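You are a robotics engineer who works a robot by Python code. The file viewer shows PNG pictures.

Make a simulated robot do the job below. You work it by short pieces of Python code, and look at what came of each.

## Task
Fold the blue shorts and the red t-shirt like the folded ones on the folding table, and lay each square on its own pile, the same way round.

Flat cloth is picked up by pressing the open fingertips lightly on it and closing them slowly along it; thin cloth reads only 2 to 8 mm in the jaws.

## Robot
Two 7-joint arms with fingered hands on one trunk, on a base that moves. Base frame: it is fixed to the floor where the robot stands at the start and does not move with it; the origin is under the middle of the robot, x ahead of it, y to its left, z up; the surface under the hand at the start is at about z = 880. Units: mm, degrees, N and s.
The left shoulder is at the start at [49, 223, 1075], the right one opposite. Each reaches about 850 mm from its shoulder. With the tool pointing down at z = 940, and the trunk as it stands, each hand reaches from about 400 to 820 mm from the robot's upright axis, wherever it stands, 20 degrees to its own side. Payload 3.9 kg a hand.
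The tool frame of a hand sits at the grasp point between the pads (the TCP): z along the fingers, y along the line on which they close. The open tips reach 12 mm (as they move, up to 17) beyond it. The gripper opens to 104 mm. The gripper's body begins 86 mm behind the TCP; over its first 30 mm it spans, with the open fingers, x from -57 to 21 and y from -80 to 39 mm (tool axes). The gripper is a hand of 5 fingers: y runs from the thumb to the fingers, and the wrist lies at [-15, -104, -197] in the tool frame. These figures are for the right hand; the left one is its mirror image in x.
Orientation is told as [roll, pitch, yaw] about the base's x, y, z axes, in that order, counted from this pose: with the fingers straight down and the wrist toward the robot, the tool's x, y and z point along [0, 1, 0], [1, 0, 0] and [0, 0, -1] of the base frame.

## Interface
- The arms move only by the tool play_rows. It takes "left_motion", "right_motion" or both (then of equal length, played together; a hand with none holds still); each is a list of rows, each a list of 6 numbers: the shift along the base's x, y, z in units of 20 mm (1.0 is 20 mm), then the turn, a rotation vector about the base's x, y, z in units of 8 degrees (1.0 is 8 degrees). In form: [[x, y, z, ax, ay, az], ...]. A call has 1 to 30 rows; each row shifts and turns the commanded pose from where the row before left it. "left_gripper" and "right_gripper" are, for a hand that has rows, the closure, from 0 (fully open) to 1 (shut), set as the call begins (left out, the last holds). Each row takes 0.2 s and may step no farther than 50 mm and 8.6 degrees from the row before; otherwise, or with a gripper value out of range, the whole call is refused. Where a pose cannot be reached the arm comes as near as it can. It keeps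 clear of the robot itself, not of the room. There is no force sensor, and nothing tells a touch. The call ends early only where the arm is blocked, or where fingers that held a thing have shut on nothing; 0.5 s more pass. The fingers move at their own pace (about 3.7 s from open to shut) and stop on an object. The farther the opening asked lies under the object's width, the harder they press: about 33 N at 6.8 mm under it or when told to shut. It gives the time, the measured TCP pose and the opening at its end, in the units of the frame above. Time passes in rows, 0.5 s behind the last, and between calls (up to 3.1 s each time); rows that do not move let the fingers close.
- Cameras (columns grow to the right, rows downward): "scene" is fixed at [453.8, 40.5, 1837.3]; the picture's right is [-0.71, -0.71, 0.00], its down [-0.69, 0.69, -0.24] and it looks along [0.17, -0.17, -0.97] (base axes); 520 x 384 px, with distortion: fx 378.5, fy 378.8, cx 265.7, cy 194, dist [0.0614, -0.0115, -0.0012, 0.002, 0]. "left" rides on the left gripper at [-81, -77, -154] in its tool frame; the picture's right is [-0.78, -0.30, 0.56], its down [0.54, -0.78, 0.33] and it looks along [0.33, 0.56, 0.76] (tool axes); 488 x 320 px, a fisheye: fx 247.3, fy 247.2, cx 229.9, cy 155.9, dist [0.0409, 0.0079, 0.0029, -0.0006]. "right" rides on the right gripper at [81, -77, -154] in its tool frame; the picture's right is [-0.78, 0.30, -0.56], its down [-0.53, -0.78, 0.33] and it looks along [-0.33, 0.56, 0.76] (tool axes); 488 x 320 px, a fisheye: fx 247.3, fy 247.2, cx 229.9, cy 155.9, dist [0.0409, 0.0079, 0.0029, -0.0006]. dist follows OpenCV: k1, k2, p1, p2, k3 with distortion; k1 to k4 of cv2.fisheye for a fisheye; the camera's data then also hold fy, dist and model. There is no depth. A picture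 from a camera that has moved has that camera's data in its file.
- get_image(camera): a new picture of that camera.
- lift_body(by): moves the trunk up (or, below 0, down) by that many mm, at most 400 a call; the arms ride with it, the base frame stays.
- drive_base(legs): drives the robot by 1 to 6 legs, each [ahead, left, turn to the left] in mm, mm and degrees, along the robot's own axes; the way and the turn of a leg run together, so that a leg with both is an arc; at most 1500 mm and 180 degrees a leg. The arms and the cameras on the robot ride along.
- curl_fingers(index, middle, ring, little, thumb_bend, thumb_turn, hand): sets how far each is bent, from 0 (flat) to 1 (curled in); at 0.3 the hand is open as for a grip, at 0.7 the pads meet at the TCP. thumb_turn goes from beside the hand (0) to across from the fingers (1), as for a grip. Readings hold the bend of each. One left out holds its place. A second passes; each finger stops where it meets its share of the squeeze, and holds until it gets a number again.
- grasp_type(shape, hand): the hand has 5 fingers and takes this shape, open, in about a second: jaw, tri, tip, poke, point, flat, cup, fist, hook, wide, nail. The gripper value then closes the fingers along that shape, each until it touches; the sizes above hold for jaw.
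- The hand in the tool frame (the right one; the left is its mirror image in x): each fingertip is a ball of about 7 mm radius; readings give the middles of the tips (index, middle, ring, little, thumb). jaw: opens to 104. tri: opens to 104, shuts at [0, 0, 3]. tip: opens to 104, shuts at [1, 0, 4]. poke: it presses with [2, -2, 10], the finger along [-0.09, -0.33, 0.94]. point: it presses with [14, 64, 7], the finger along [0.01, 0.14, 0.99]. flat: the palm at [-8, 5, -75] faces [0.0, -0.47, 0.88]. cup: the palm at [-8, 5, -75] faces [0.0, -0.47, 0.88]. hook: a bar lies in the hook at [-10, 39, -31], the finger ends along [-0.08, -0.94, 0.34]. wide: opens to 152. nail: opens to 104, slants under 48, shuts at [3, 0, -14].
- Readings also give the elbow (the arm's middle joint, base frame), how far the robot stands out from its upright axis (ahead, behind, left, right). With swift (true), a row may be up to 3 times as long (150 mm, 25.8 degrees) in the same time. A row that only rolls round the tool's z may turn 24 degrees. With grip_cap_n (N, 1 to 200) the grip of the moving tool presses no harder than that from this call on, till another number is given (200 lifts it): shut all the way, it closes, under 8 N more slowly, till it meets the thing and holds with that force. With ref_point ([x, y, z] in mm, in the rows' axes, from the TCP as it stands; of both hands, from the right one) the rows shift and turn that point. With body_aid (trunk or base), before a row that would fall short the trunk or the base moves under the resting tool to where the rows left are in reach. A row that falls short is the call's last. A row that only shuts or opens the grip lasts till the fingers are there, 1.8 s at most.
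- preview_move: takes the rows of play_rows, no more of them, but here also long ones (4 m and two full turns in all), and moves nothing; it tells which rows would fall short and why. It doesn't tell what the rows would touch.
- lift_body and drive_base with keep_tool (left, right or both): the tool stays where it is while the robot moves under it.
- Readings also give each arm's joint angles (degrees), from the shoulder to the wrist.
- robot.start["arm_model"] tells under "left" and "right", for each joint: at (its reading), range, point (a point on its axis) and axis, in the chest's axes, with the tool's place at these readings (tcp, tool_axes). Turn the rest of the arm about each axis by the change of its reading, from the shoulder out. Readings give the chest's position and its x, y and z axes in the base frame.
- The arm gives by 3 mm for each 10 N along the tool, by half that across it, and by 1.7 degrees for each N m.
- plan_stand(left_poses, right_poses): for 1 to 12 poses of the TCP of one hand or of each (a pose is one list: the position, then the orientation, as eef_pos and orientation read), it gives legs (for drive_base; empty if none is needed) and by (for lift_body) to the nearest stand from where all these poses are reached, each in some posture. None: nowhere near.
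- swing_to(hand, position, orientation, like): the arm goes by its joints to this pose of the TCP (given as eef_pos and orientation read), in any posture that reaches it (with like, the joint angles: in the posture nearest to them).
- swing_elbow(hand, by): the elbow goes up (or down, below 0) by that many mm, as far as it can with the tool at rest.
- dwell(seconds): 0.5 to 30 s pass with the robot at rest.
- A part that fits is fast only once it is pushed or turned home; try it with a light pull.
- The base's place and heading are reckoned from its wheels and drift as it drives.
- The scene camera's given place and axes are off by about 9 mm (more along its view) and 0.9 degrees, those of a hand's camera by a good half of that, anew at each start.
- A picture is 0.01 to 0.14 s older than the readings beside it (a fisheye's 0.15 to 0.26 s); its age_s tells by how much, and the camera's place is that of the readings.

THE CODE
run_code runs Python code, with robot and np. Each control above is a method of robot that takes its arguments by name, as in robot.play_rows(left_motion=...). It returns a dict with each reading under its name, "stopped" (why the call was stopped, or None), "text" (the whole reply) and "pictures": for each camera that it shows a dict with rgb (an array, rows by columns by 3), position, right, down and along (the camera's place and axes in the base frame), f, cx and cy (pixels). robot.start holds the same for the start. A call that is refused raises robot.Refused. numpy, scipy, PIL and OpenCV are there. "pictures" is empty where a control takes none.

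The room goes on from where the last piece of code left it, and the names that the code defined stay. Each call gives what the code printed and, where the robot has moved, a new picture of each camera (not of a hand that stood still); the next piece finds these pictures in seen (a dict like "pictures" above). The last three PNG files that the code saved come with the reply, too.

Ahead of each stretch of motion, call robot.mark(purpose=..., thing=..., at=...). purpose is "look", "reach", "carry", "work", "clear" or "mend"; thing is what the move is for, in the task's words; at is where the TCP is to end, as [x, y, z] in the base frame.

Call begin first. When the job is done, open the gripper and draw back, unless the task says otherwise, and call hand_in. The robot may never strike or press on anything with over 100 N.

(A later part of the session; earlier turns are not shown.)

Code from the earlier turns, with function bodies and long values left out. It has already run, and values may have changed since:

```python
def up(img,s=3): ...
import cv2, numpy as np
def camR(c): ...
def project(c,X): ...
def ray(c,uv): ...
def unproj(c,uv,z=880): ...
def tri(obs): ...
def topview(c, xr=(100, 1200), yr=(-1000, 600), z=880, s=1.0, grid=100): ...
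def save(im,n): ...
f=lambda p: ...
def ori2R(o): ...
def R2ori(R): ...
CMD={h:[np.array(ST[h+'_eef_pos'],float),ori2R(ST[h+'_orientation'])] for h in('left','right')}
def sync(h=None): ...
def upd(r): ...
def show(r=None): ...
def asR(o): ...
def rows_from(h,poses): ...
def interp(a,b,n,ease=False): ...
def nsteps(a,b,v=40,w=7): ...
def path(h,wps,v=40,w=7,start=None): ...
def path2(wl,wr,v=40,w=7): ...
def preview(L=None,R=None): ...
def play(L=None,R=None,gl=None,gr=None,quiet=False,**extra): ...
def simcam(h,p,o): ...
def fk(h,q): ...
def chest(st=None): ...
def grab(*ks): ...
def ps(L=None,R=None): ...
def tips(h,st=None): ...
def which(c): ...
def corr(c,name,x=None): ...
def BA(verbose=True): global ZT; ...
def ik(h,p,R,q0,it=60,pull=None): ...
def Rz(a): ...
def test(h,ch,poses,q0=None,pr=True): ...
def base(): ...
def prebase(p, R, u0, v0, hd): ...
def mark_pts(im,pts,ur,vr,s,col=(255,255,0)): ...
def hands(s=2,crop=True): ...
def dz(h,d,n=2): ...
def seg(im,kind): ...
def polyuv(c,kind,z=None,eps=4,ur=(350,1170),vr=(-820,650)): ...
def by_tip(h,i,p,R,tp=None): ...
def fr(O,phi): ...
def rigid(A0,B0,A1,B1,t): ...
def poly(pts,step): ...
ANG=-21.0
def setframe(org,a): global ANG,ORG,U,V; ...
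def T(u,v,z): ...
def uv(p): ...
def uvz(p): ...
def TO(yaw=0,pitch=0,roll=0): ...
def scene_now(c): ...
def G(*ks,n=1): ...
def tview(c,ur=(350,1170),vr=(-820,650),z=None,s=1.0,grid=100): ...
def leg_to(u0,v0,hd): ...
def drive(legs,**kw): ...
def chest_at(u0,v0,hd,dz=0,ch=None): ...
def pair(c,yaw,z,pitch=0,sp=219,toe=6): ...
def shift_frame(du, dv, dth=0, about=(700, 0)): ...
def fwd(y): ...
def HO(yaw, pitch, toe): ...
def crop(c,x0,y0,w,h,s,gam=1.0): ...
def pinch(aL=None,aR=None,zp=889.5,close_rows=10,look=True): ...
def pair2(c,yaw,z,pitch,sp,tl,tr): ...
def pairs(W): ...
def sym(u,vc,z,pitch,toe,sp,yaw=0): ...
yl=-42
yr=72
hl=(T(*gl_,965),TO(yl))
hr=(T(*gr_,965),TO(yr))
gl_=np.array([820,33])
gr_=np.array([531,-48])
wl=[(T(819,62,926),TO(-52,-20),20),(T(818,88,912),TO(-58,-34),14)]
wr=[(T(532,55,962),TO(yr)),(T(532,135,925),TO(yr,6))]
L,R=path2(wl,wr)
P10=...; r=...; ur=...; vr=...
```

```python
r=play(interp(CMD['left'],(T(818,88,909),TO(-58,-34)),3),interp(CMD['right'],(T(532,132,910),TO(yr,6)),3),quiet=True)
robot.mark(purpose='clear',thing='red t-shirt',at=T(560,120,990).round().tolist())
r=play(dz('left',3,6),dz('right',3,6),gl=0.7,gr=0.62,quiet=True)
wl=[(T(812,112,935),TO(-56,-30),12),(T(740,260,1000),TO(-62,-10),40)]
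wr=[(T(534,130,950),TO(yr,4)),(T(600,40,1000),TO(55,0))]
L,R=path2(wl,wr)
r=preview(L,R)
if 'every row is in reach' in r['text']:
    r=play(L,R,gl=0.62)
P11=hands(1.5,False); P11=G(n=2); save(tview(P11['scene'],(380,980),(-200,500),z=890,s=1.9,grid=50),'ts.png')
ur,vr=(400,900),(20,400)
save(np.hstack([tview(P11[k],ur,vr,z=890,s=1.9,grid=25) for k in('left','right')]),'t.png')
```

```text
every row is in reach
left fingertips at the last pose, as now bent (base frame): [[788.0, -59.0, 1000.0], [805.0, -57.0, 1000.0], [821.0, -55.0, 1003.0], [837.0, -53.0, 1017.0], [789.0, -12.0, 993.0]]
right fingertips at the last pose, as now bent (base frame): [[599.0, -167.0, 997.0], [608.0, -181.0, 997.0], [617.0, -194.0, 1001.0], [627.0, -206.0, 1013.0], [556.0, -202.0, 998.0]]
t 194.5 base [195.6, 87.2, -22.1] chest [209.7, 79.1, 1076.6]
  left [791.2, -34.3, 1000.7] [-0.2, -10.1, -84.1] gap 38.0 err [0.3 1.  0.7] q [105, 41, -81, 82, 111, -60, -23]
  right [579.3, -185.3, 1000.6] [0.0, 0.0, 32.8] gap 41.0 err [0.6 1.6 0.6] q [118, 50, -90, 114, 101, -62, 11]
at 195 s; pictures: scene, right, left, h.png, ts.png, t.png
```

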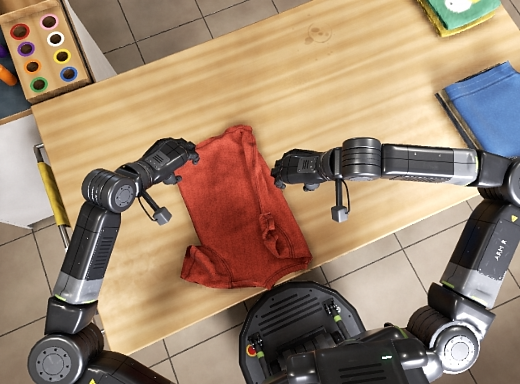

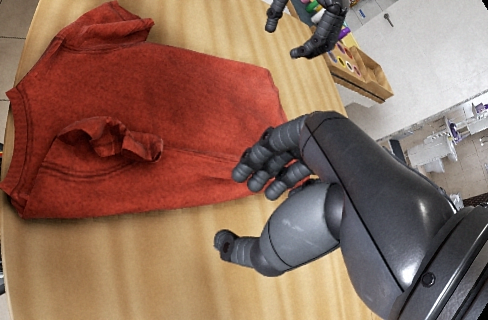

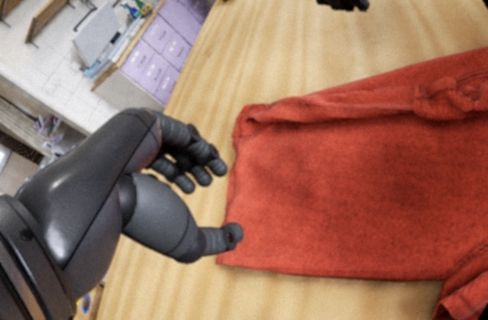

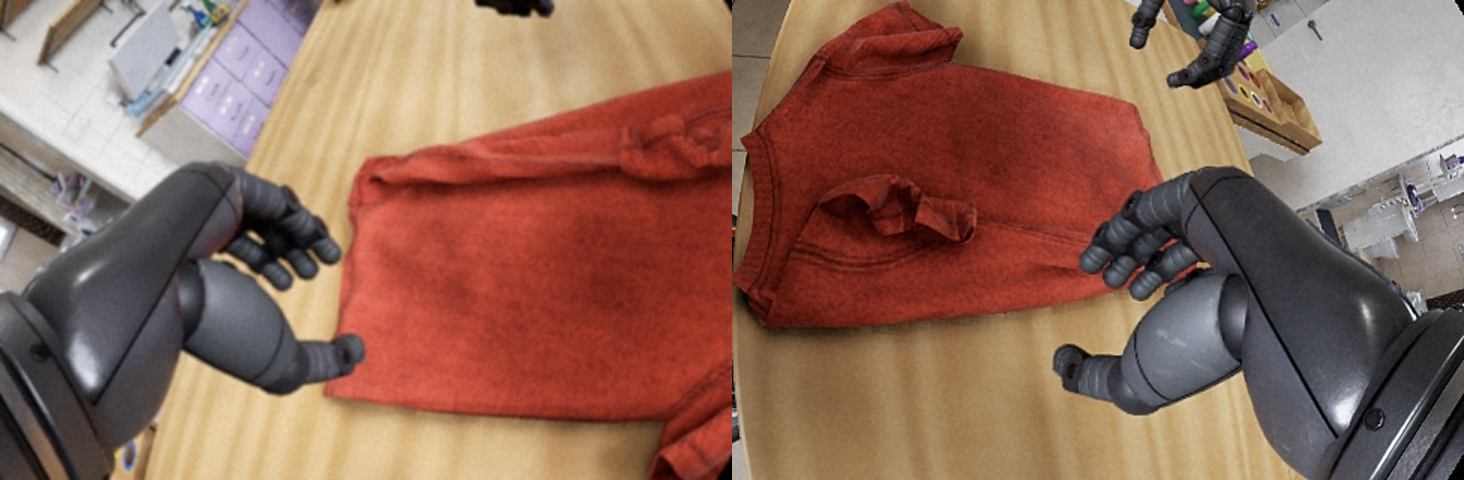

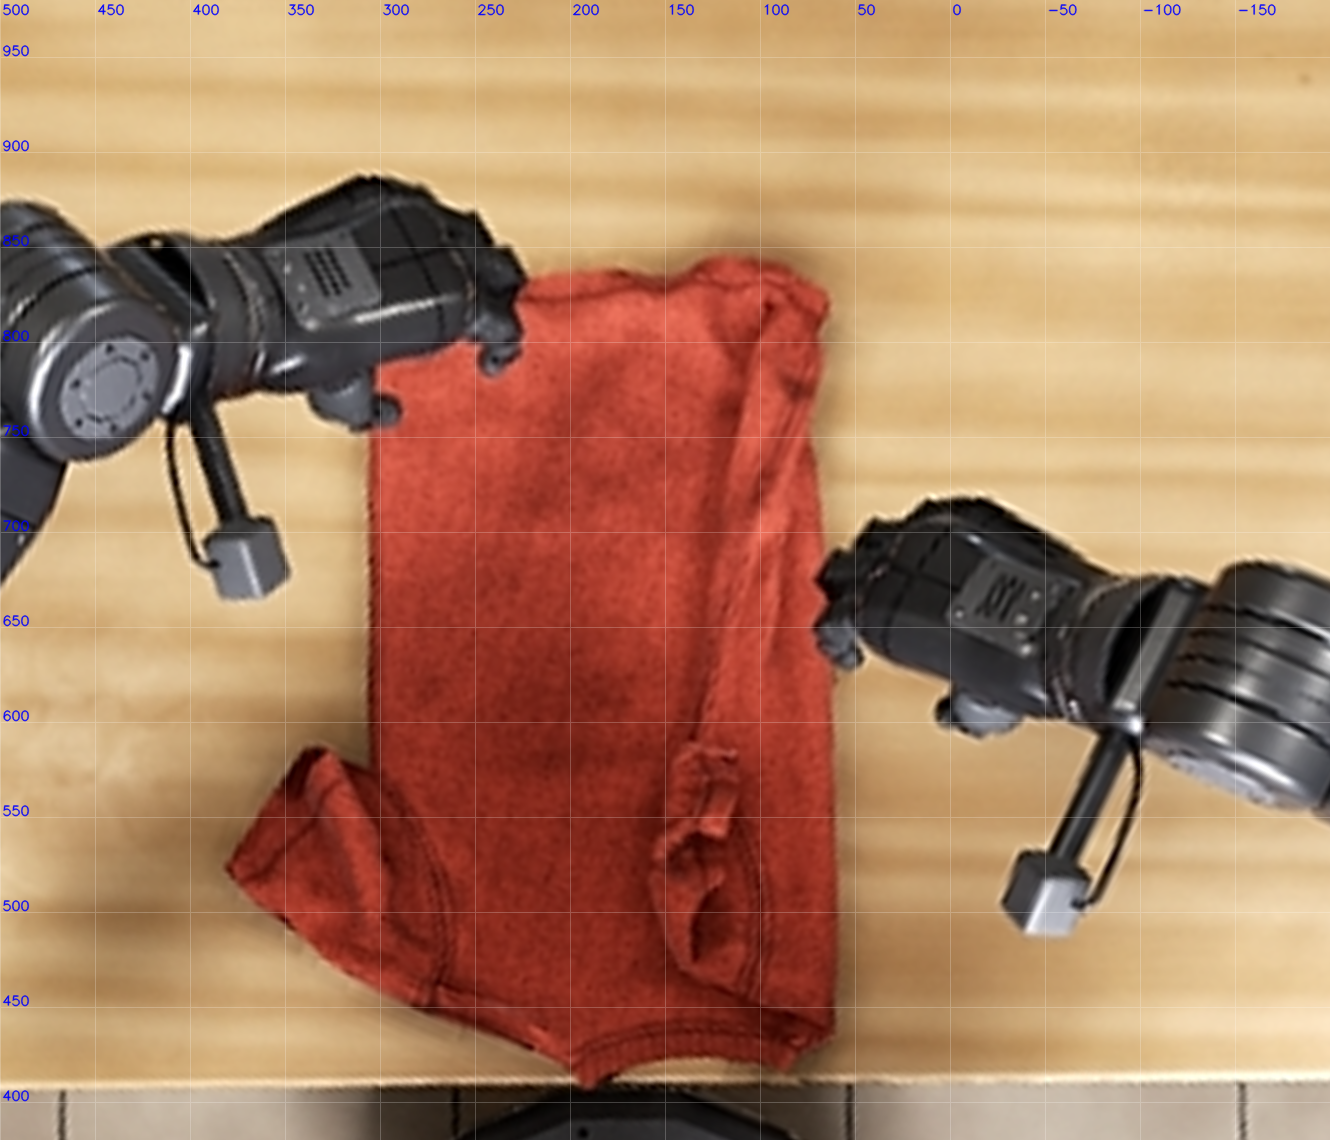

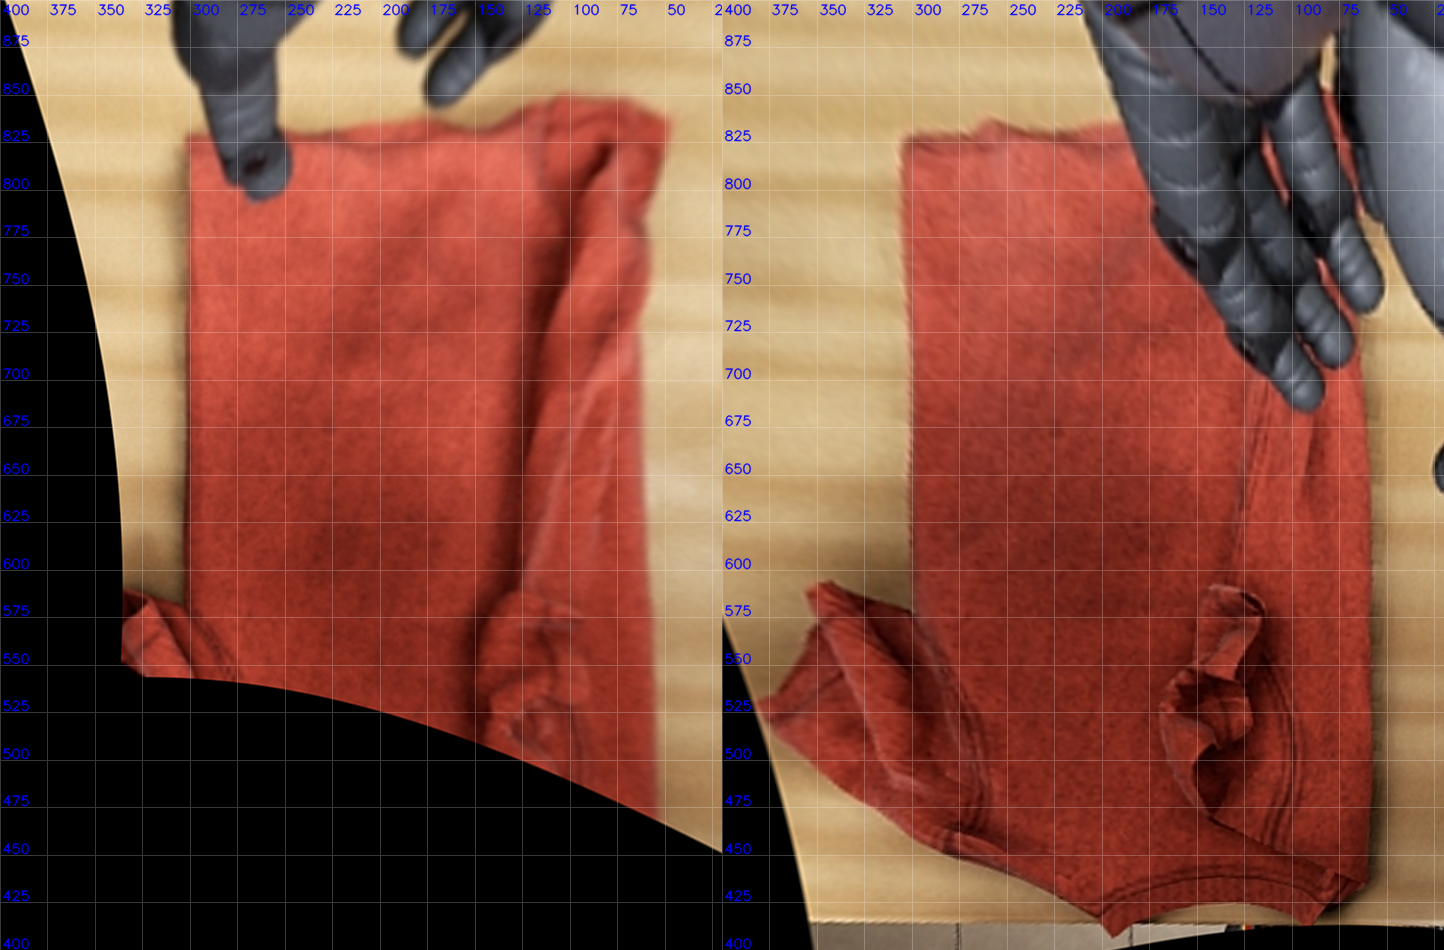

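```python
P11=G(n=5)
a=crop(P11['right'],40,100,140,90,7,0.75); b=crop(P11['left'],215,70,140,90,7,0.8)
save(np.vstack([a,b]),'r.png')
a=crop(P11['left'],390,55,98,80,8,0.8); b=crop(P11['scene'],245,195,60,80,8,0.8)
save(np.hstack([a,b]),'l.png')
save(crop(P11['scene'],205,110,70,70,12,0.8),'s.png')
```

```text
at 195 s; pictures: r.png, l.png, s.png
```

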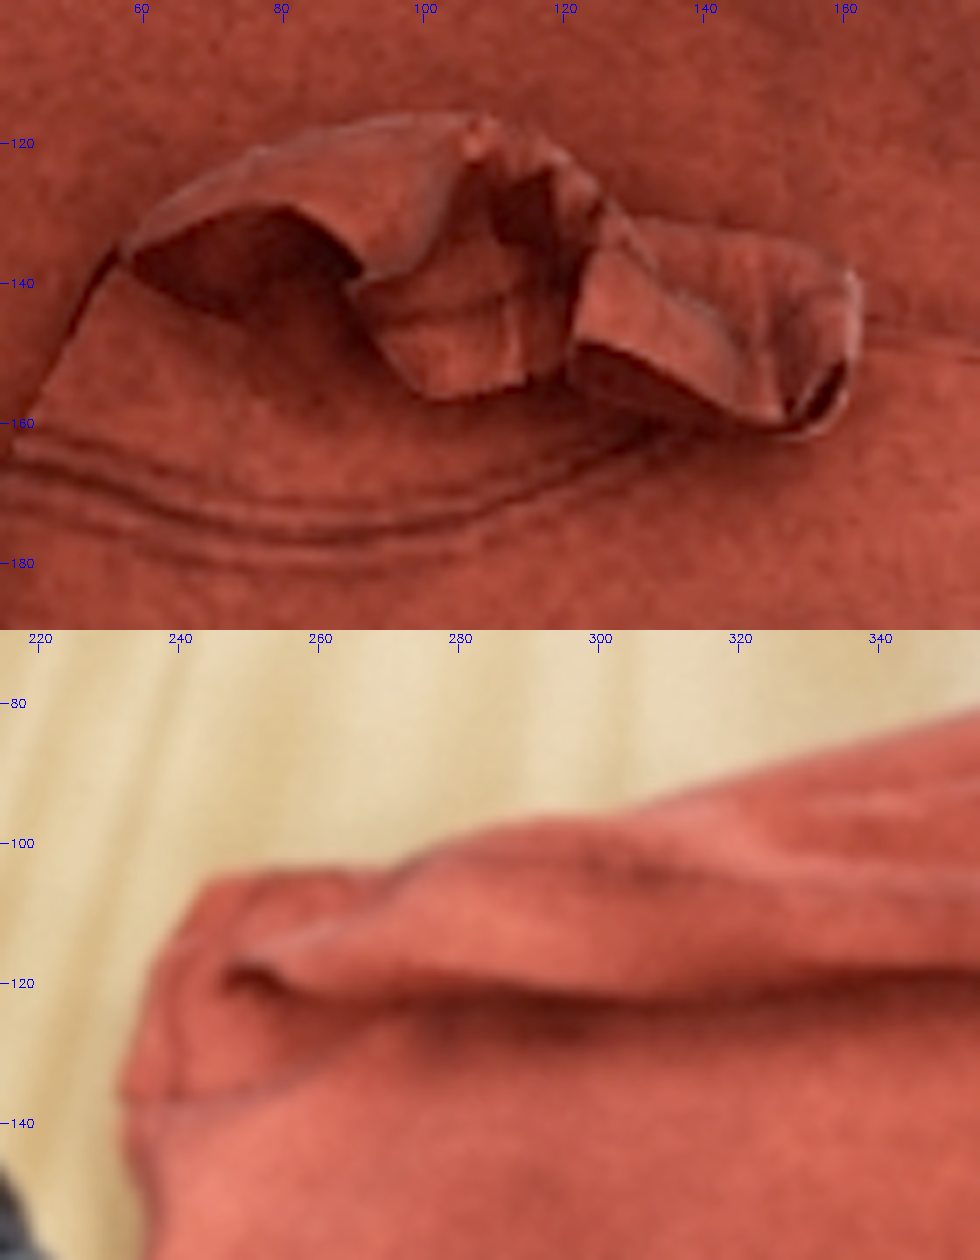

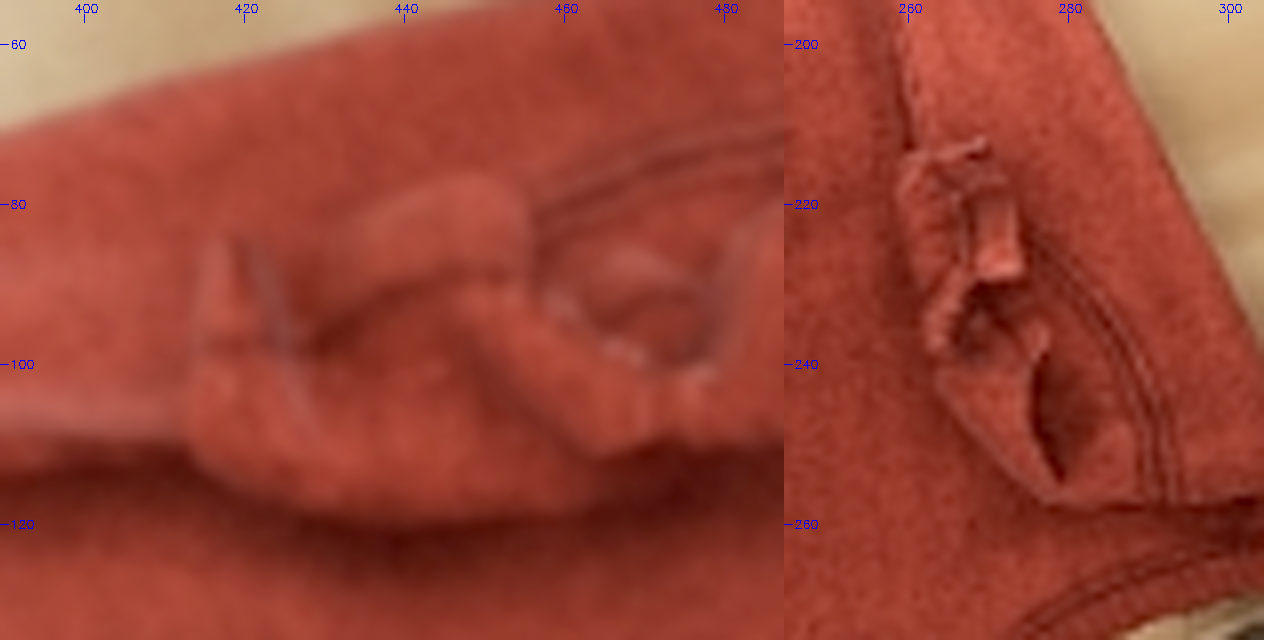

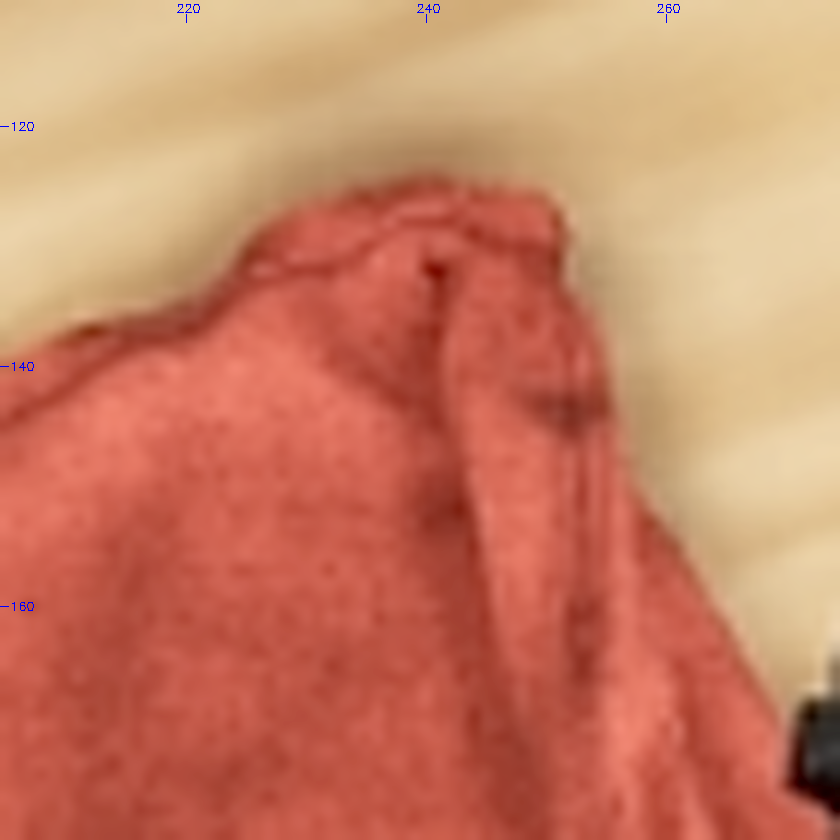

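```python
S,Lc,Rc=P11['scene'],P11['left'],P11['right']
for n,o in {'slv hem':[(Rc,(101,156)),(S,(277,237.5))],'crest':[(Rc,(108,118)),(S,(263.5,238)),(Lc,(466,108))],'underarm':[(Rc,(153,161)),(S,(269,212.5)),(Lc,(418,84))],
 'loop':[(Rc,(122,150)),(S,(273.5,228.5)),(Lc,(454,79))],'tip':[(Rc,(91,139)),(S,(275,240))],'armhole':[(Rc,(80,176)),(S,(287,237))],'shoulderpt':[(Rc,(58,136)),(S,(278,256))],
 'hem tip':[(Lc,(244,105)),(S,(250.5,126))],'hem pocket':[(Lc,(248,118)),(S,(240.5,132))],'seam dent':[(Lc,(271,103)),(S,(254,143.5))],'hem left':[(Lc,(217,264)),(S,(167.5,159))]}.items():
    X,e=tri(o); print(n,uvz(X),np.round(e,1))
```

```text
slv hem [517. 122. 888.] [1.3 1.3]
crest [529. 154. 908.] [5.3 3.  8. ]
underarm [577. 112. 908.] [5.2 5.5 3.1]
loop [538. 120. 915.] [1.5 2.9 2.2]
tip [508. 131. 913.] [1.7 1.7]
armhole [501.  98. 900.] [5.5 5.5]
shoulderpt [472. 139. 899.] [0.3 0.3]
hem tip [818.  68. 909.] [1.5 1.5]
hem pocket [809.  97. 909.] [2.2 2.2]
seam dent [769.  78. 907.] [1.7 1.7]
hem left [823. 303. 894.] [1.1 1.1]
at 195 s; pictures: none, as the robot has not moved
```

```python
RB=TO(85,14)
hold=(T(690,268,892),TO(-60))
wl=[(T(700,266,950),TO(-60),25),(T(690,268,908),TO(-60),14),hold+(5,)]
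wr=[by_tip('right',1,T(535,118,955),RB),by_tip('right',1,T(526,126,925),RB),by_tip('right',1,T(526,130,903),RB)]
L,R=path2(wl,wr)
R2=path('right',[by_tip('right',1,T(526,200,902),RB)+(9,),by_tip('right',1,T(530,210,935),RB)+(12,)],start=R[-1])
r=preview(L+[L[-1]]*len(R2),R+R2)
if 'every row is in reach' in r['text']:
    robot.mark(purpose='mend',thing='red t-shirt',at=R2[-1][0].round().tolist())
    r=play(L,R); r=play(R=R2)
    P12=G(n=2); save(tview(P12['scene'],(380,900),(0,420),z=895,s=2.2,grid=50),'ts.png'); save(crop(P12['right'],20,60,300,250,4,0.75),'r.png')
```

```text
every row is in reach
left fingertips at the last pose, as now bent (base frame): [[746.0, -37.0, 888.0], [763.0, -34.0, 888.0], [779.0, -32.0, 891.0], [795.0, -32.0, 904.0], [744.0, 19.0, 889.0]]
right fingertips at the last pose, as now bent (base frame): [[563.0, 5.0, 936.0], [578.0, -3.0, 936.0], [593.0, -9.0, 939.0], [609.0, -12.0, 951.0], [544.0, -45.0, 950.0]]
t 198.5 base [195.6, 87.2, -22.1] chest [209.4, 79.7, 1076.7]
  left [748.0, -8.2, 893.4] [-0.1, -0.3, -82.1] gap 38.4 err [0.5 1.  1.4] q [102, 45, -92, 96, 100, -54, -12]
  right [523.7, -93.2, 913.9] [0.2, 14.1, 63.2] gap 41.0 err [1.8 0.3 0.8] q [112, 35, -95, 119, 103, -65, -2]
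t 201.3 base [195.6, 87.2, -22.1] chest [209.4, 80.1, 1077.6]
  left [748.0, -7.9, 893.4] [-0.1, -0.4, -82.1] gap 39.5 err [0.5 1.3 1.4] q [102, 45, -92, 96, 100, -54, -12]
  right [557.2, -20.6, 946.5] [0.2, 14.1, 63.1] gap 41.0 err [1.6 0.2 1.4] q [114, 20, -91, 108, 105, -67, 3]
at 201 s; pictures: scene, right, left, ts.png, r.png
```

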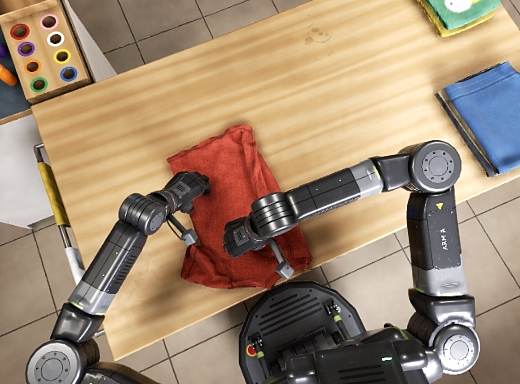

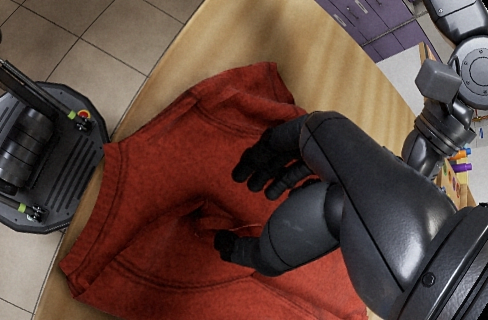

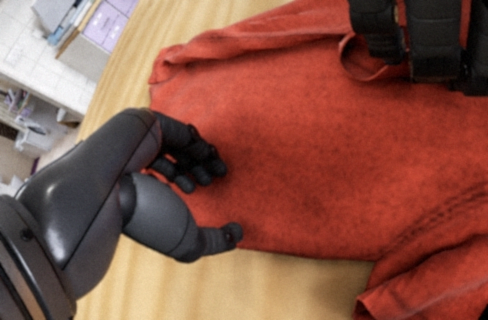

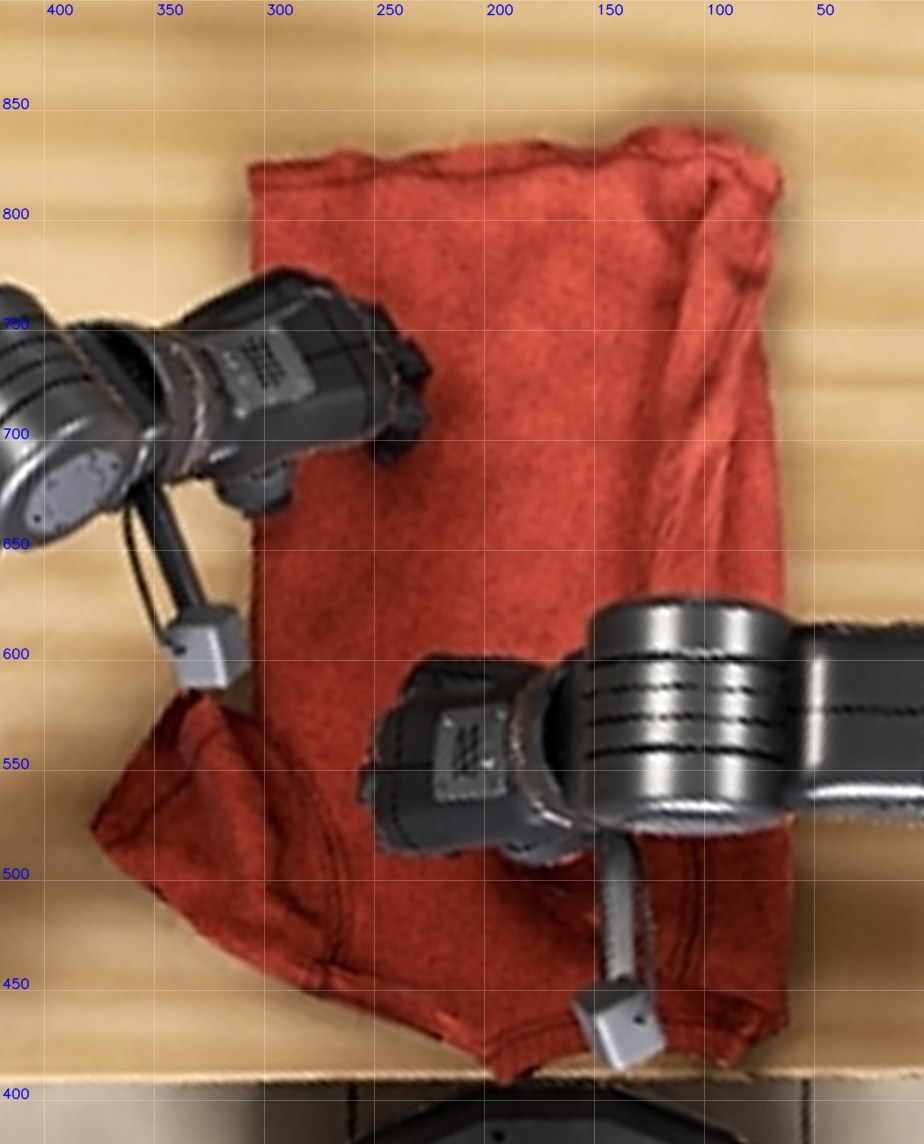

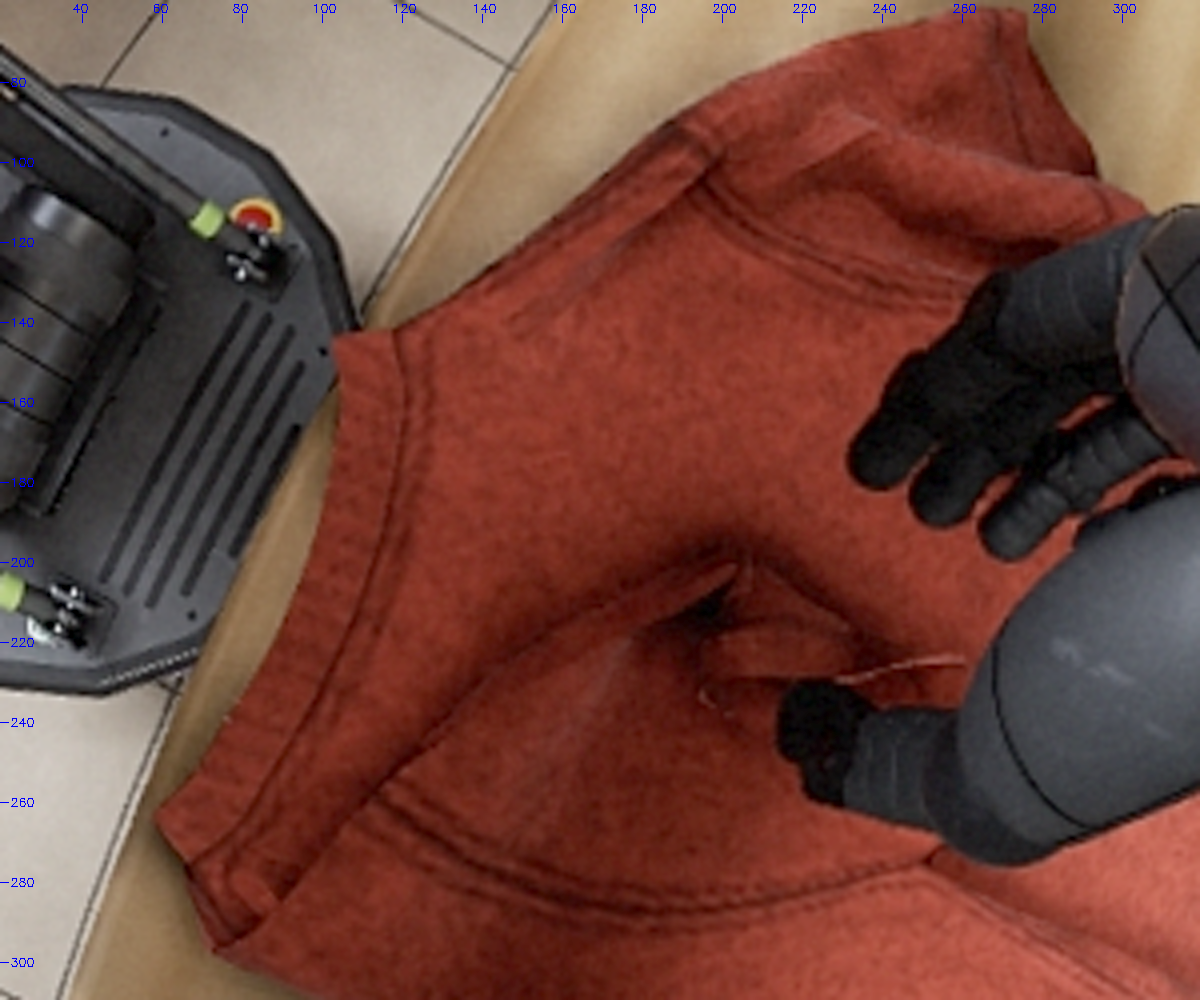

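```python
for p in [(207,200),(205,229),(232,218),(258,225),(195,220)]: print(p,uvz(unproj(P12['right'],p,902)[0]))
R=path('right',[by_tip('right',1,T(530,160,922),RB)+(20,),by_tip('right',1,T(530,163,900.5),RB)+(8,),by_tip('right',1,T(532,218,899.5),RB)+(9,),by_tip('right',1,T(536,226,935),RB)+(14,)])
RH=TO(60,12)
R2=path('right',[by_tip('right',1,T(660,110,975),TO(72,12))+(42,),by_tip('right',1,T(800,52,940),RH)+(38,)],start=R[-1])
r=preview(R=R+R2+[by_tip('right',1,T(800,60,903),RH),by_tip('right',1,T(803,140,903),RH)])
if 'every row is in reach' in r['text']:
    robot.mark(purpose='mend',thing='red t-shirt',at=R2[-1][0].round().tolist())
    r=play(R=R+R2)
    P12=G(n=2); save(tview(P12['scene'],(380,900),(0,420),z=895,s=2.2,grid=50),'ts.png'); save(crop(P12['right'],0,20,300,280,4,0.75),'r.png');save(crop(P12['left'],120,0,368,200,4,0.75),'l.png')
```

```text
(207, 200) [510. 187. 902.]
(205, 229) [519. 162. 902.]
(232, 218) [541. 182. 902.]
(258, 225) [571. 186. 902.]
(195, 220) [507. 166. 902.]
every row is in reach
right fingertips at the last pose, as now bent (base frame): [[795.0, -157.0, 903.0], [805.0, -170.0, 903.0], [816.0, -182.0, 907.0], [829.0, -191.0, 919.0], [756.0, -194.0, 916.0]]
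t 206.9 base [195.6, 87.2, -22.1] chest [210.3, 79.3, 1076.1]
  left [747.6, -8.1, 893.7] [-0.1, -0.3, -82.1] gap 38.0 err [0.1 1.1 1.7] q [102, 45, -92, 96, 100, -54, -12]
  right [742.7, -258.6, 949.8] [0.0, 12.2, 37.9] gap 41.0 err [ 1.7 -0.8  0.6] q [109, 22, -93, 57, 108, -74, -26]
at 207 s; pictures: scene, right, ts.png, r.png, l.png
```

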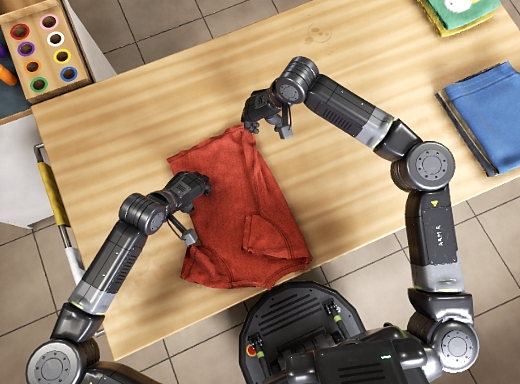

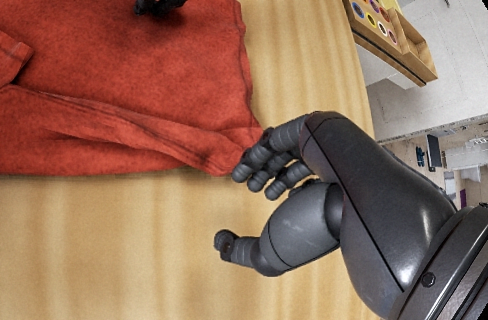

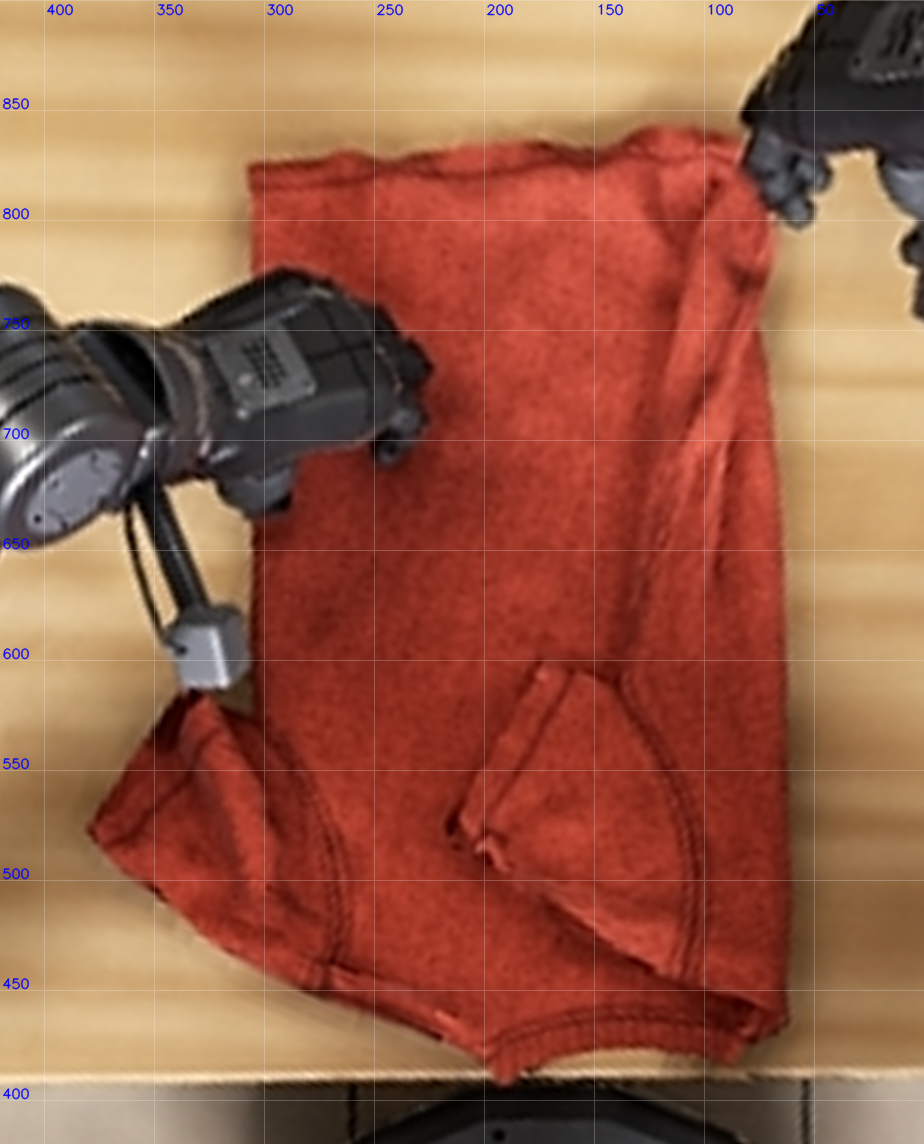

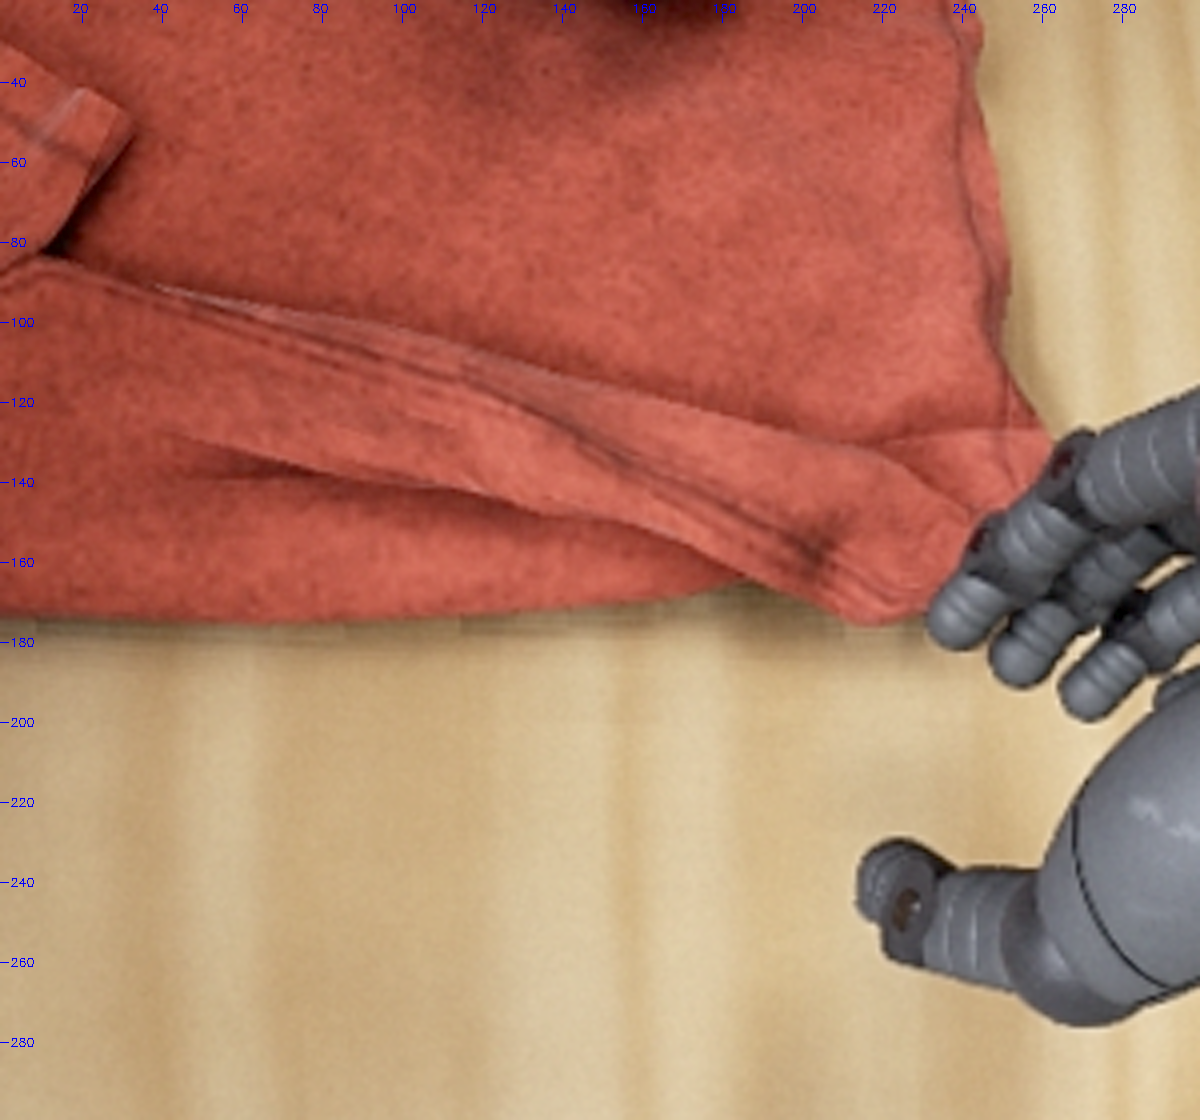

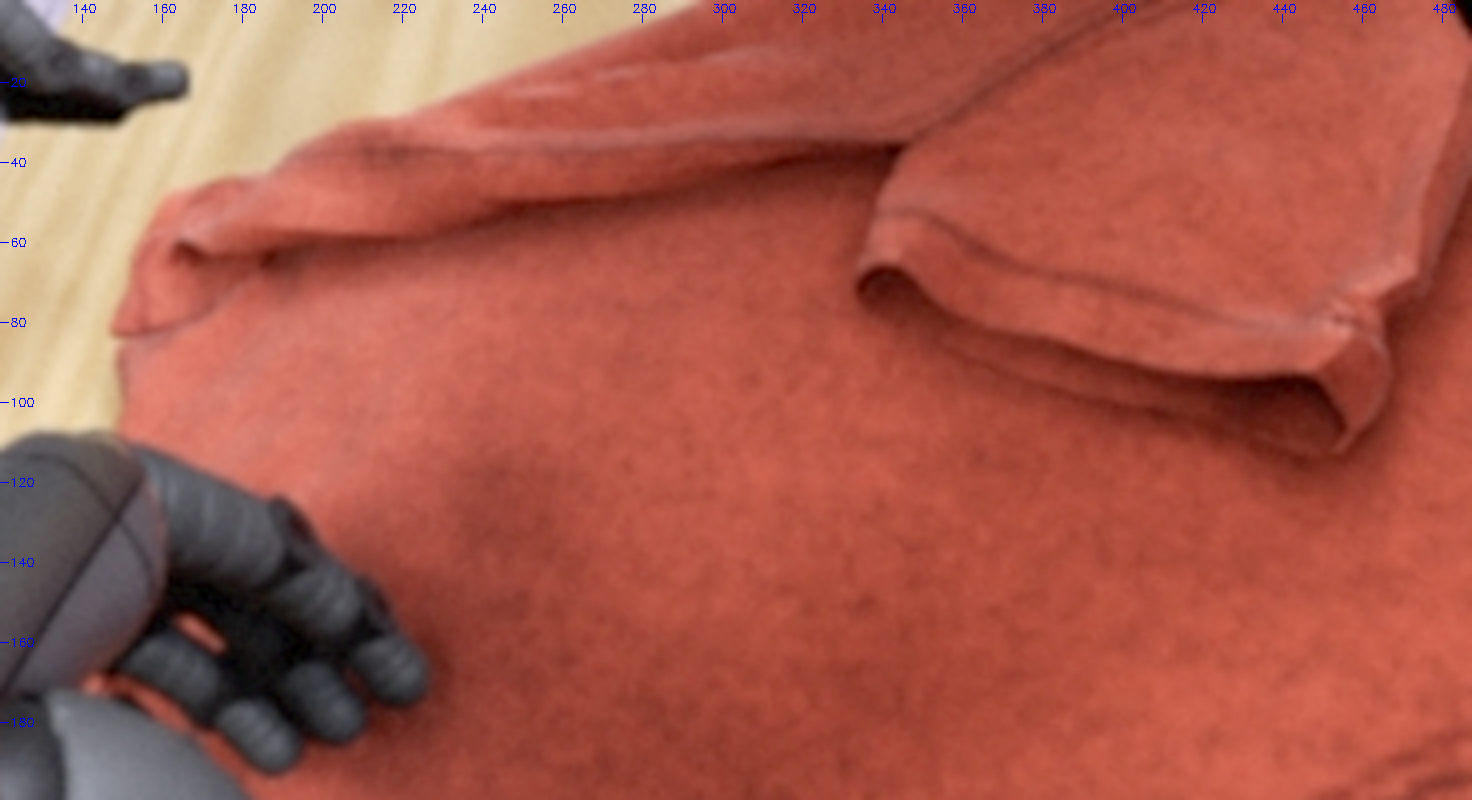

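```python
RH=TO(68,12)
R=path('right',[by_tip('right',1,T(800,72,922),RH)+(14,),by_tip('right',1,T(800,76,901),RH)+(8,),by_tip('right',1,T(803,142,899),RH)+(9,),by_tip('right',1,T(803,150,935),RH)+(14,)])
r=preview(R=R)
if 'every row is in reach' in r['text']:
    robot.mark(purpose='mend',thing='red t-shirt',at=R[-1][0].round().tolist())
    r=play(R=R)
    P12=G(n=2); save(tview(P12['scene'],(380,900),(0,420),z=895,s=2.2,grid=50),'ts.png'); save(crop(P12['right'],0,40,320,280,4,0.75),'r.png');save(crop(P12['left'],100,0,388,200,4,0.75),'l.png')
```

```text
every row is in reach
right fingertips at the last pose, as now bent (base frame): [[797.0, -149.0, 936.0], [809.0, -161.0, 936.0], [822.0, -172.0, 940.0], [835.0, -179.0, 951.0], [764.0, -192.0, 948.0]]
t 210.7 base [195.6, 87.2, -22.1] chest [210.8, 79.6, 1075.8]
  left [747.9, -7.8, 893.0] [-0.1, -0.4, -82.1] gap 28.1 err [0.4 1.4 1. ] q [102, 45, -92, 96, 100, -54, -12]
  right [783.7, -171.6, 945.7] [0.0, 12.1, 45.8] gap 40.7 err [2.  0.2 1.5] q [107, 7, -90, 43, 109, -76, -32]
at 211 s; pictures: scene, right, left, ts.png, r.png, l.png
```

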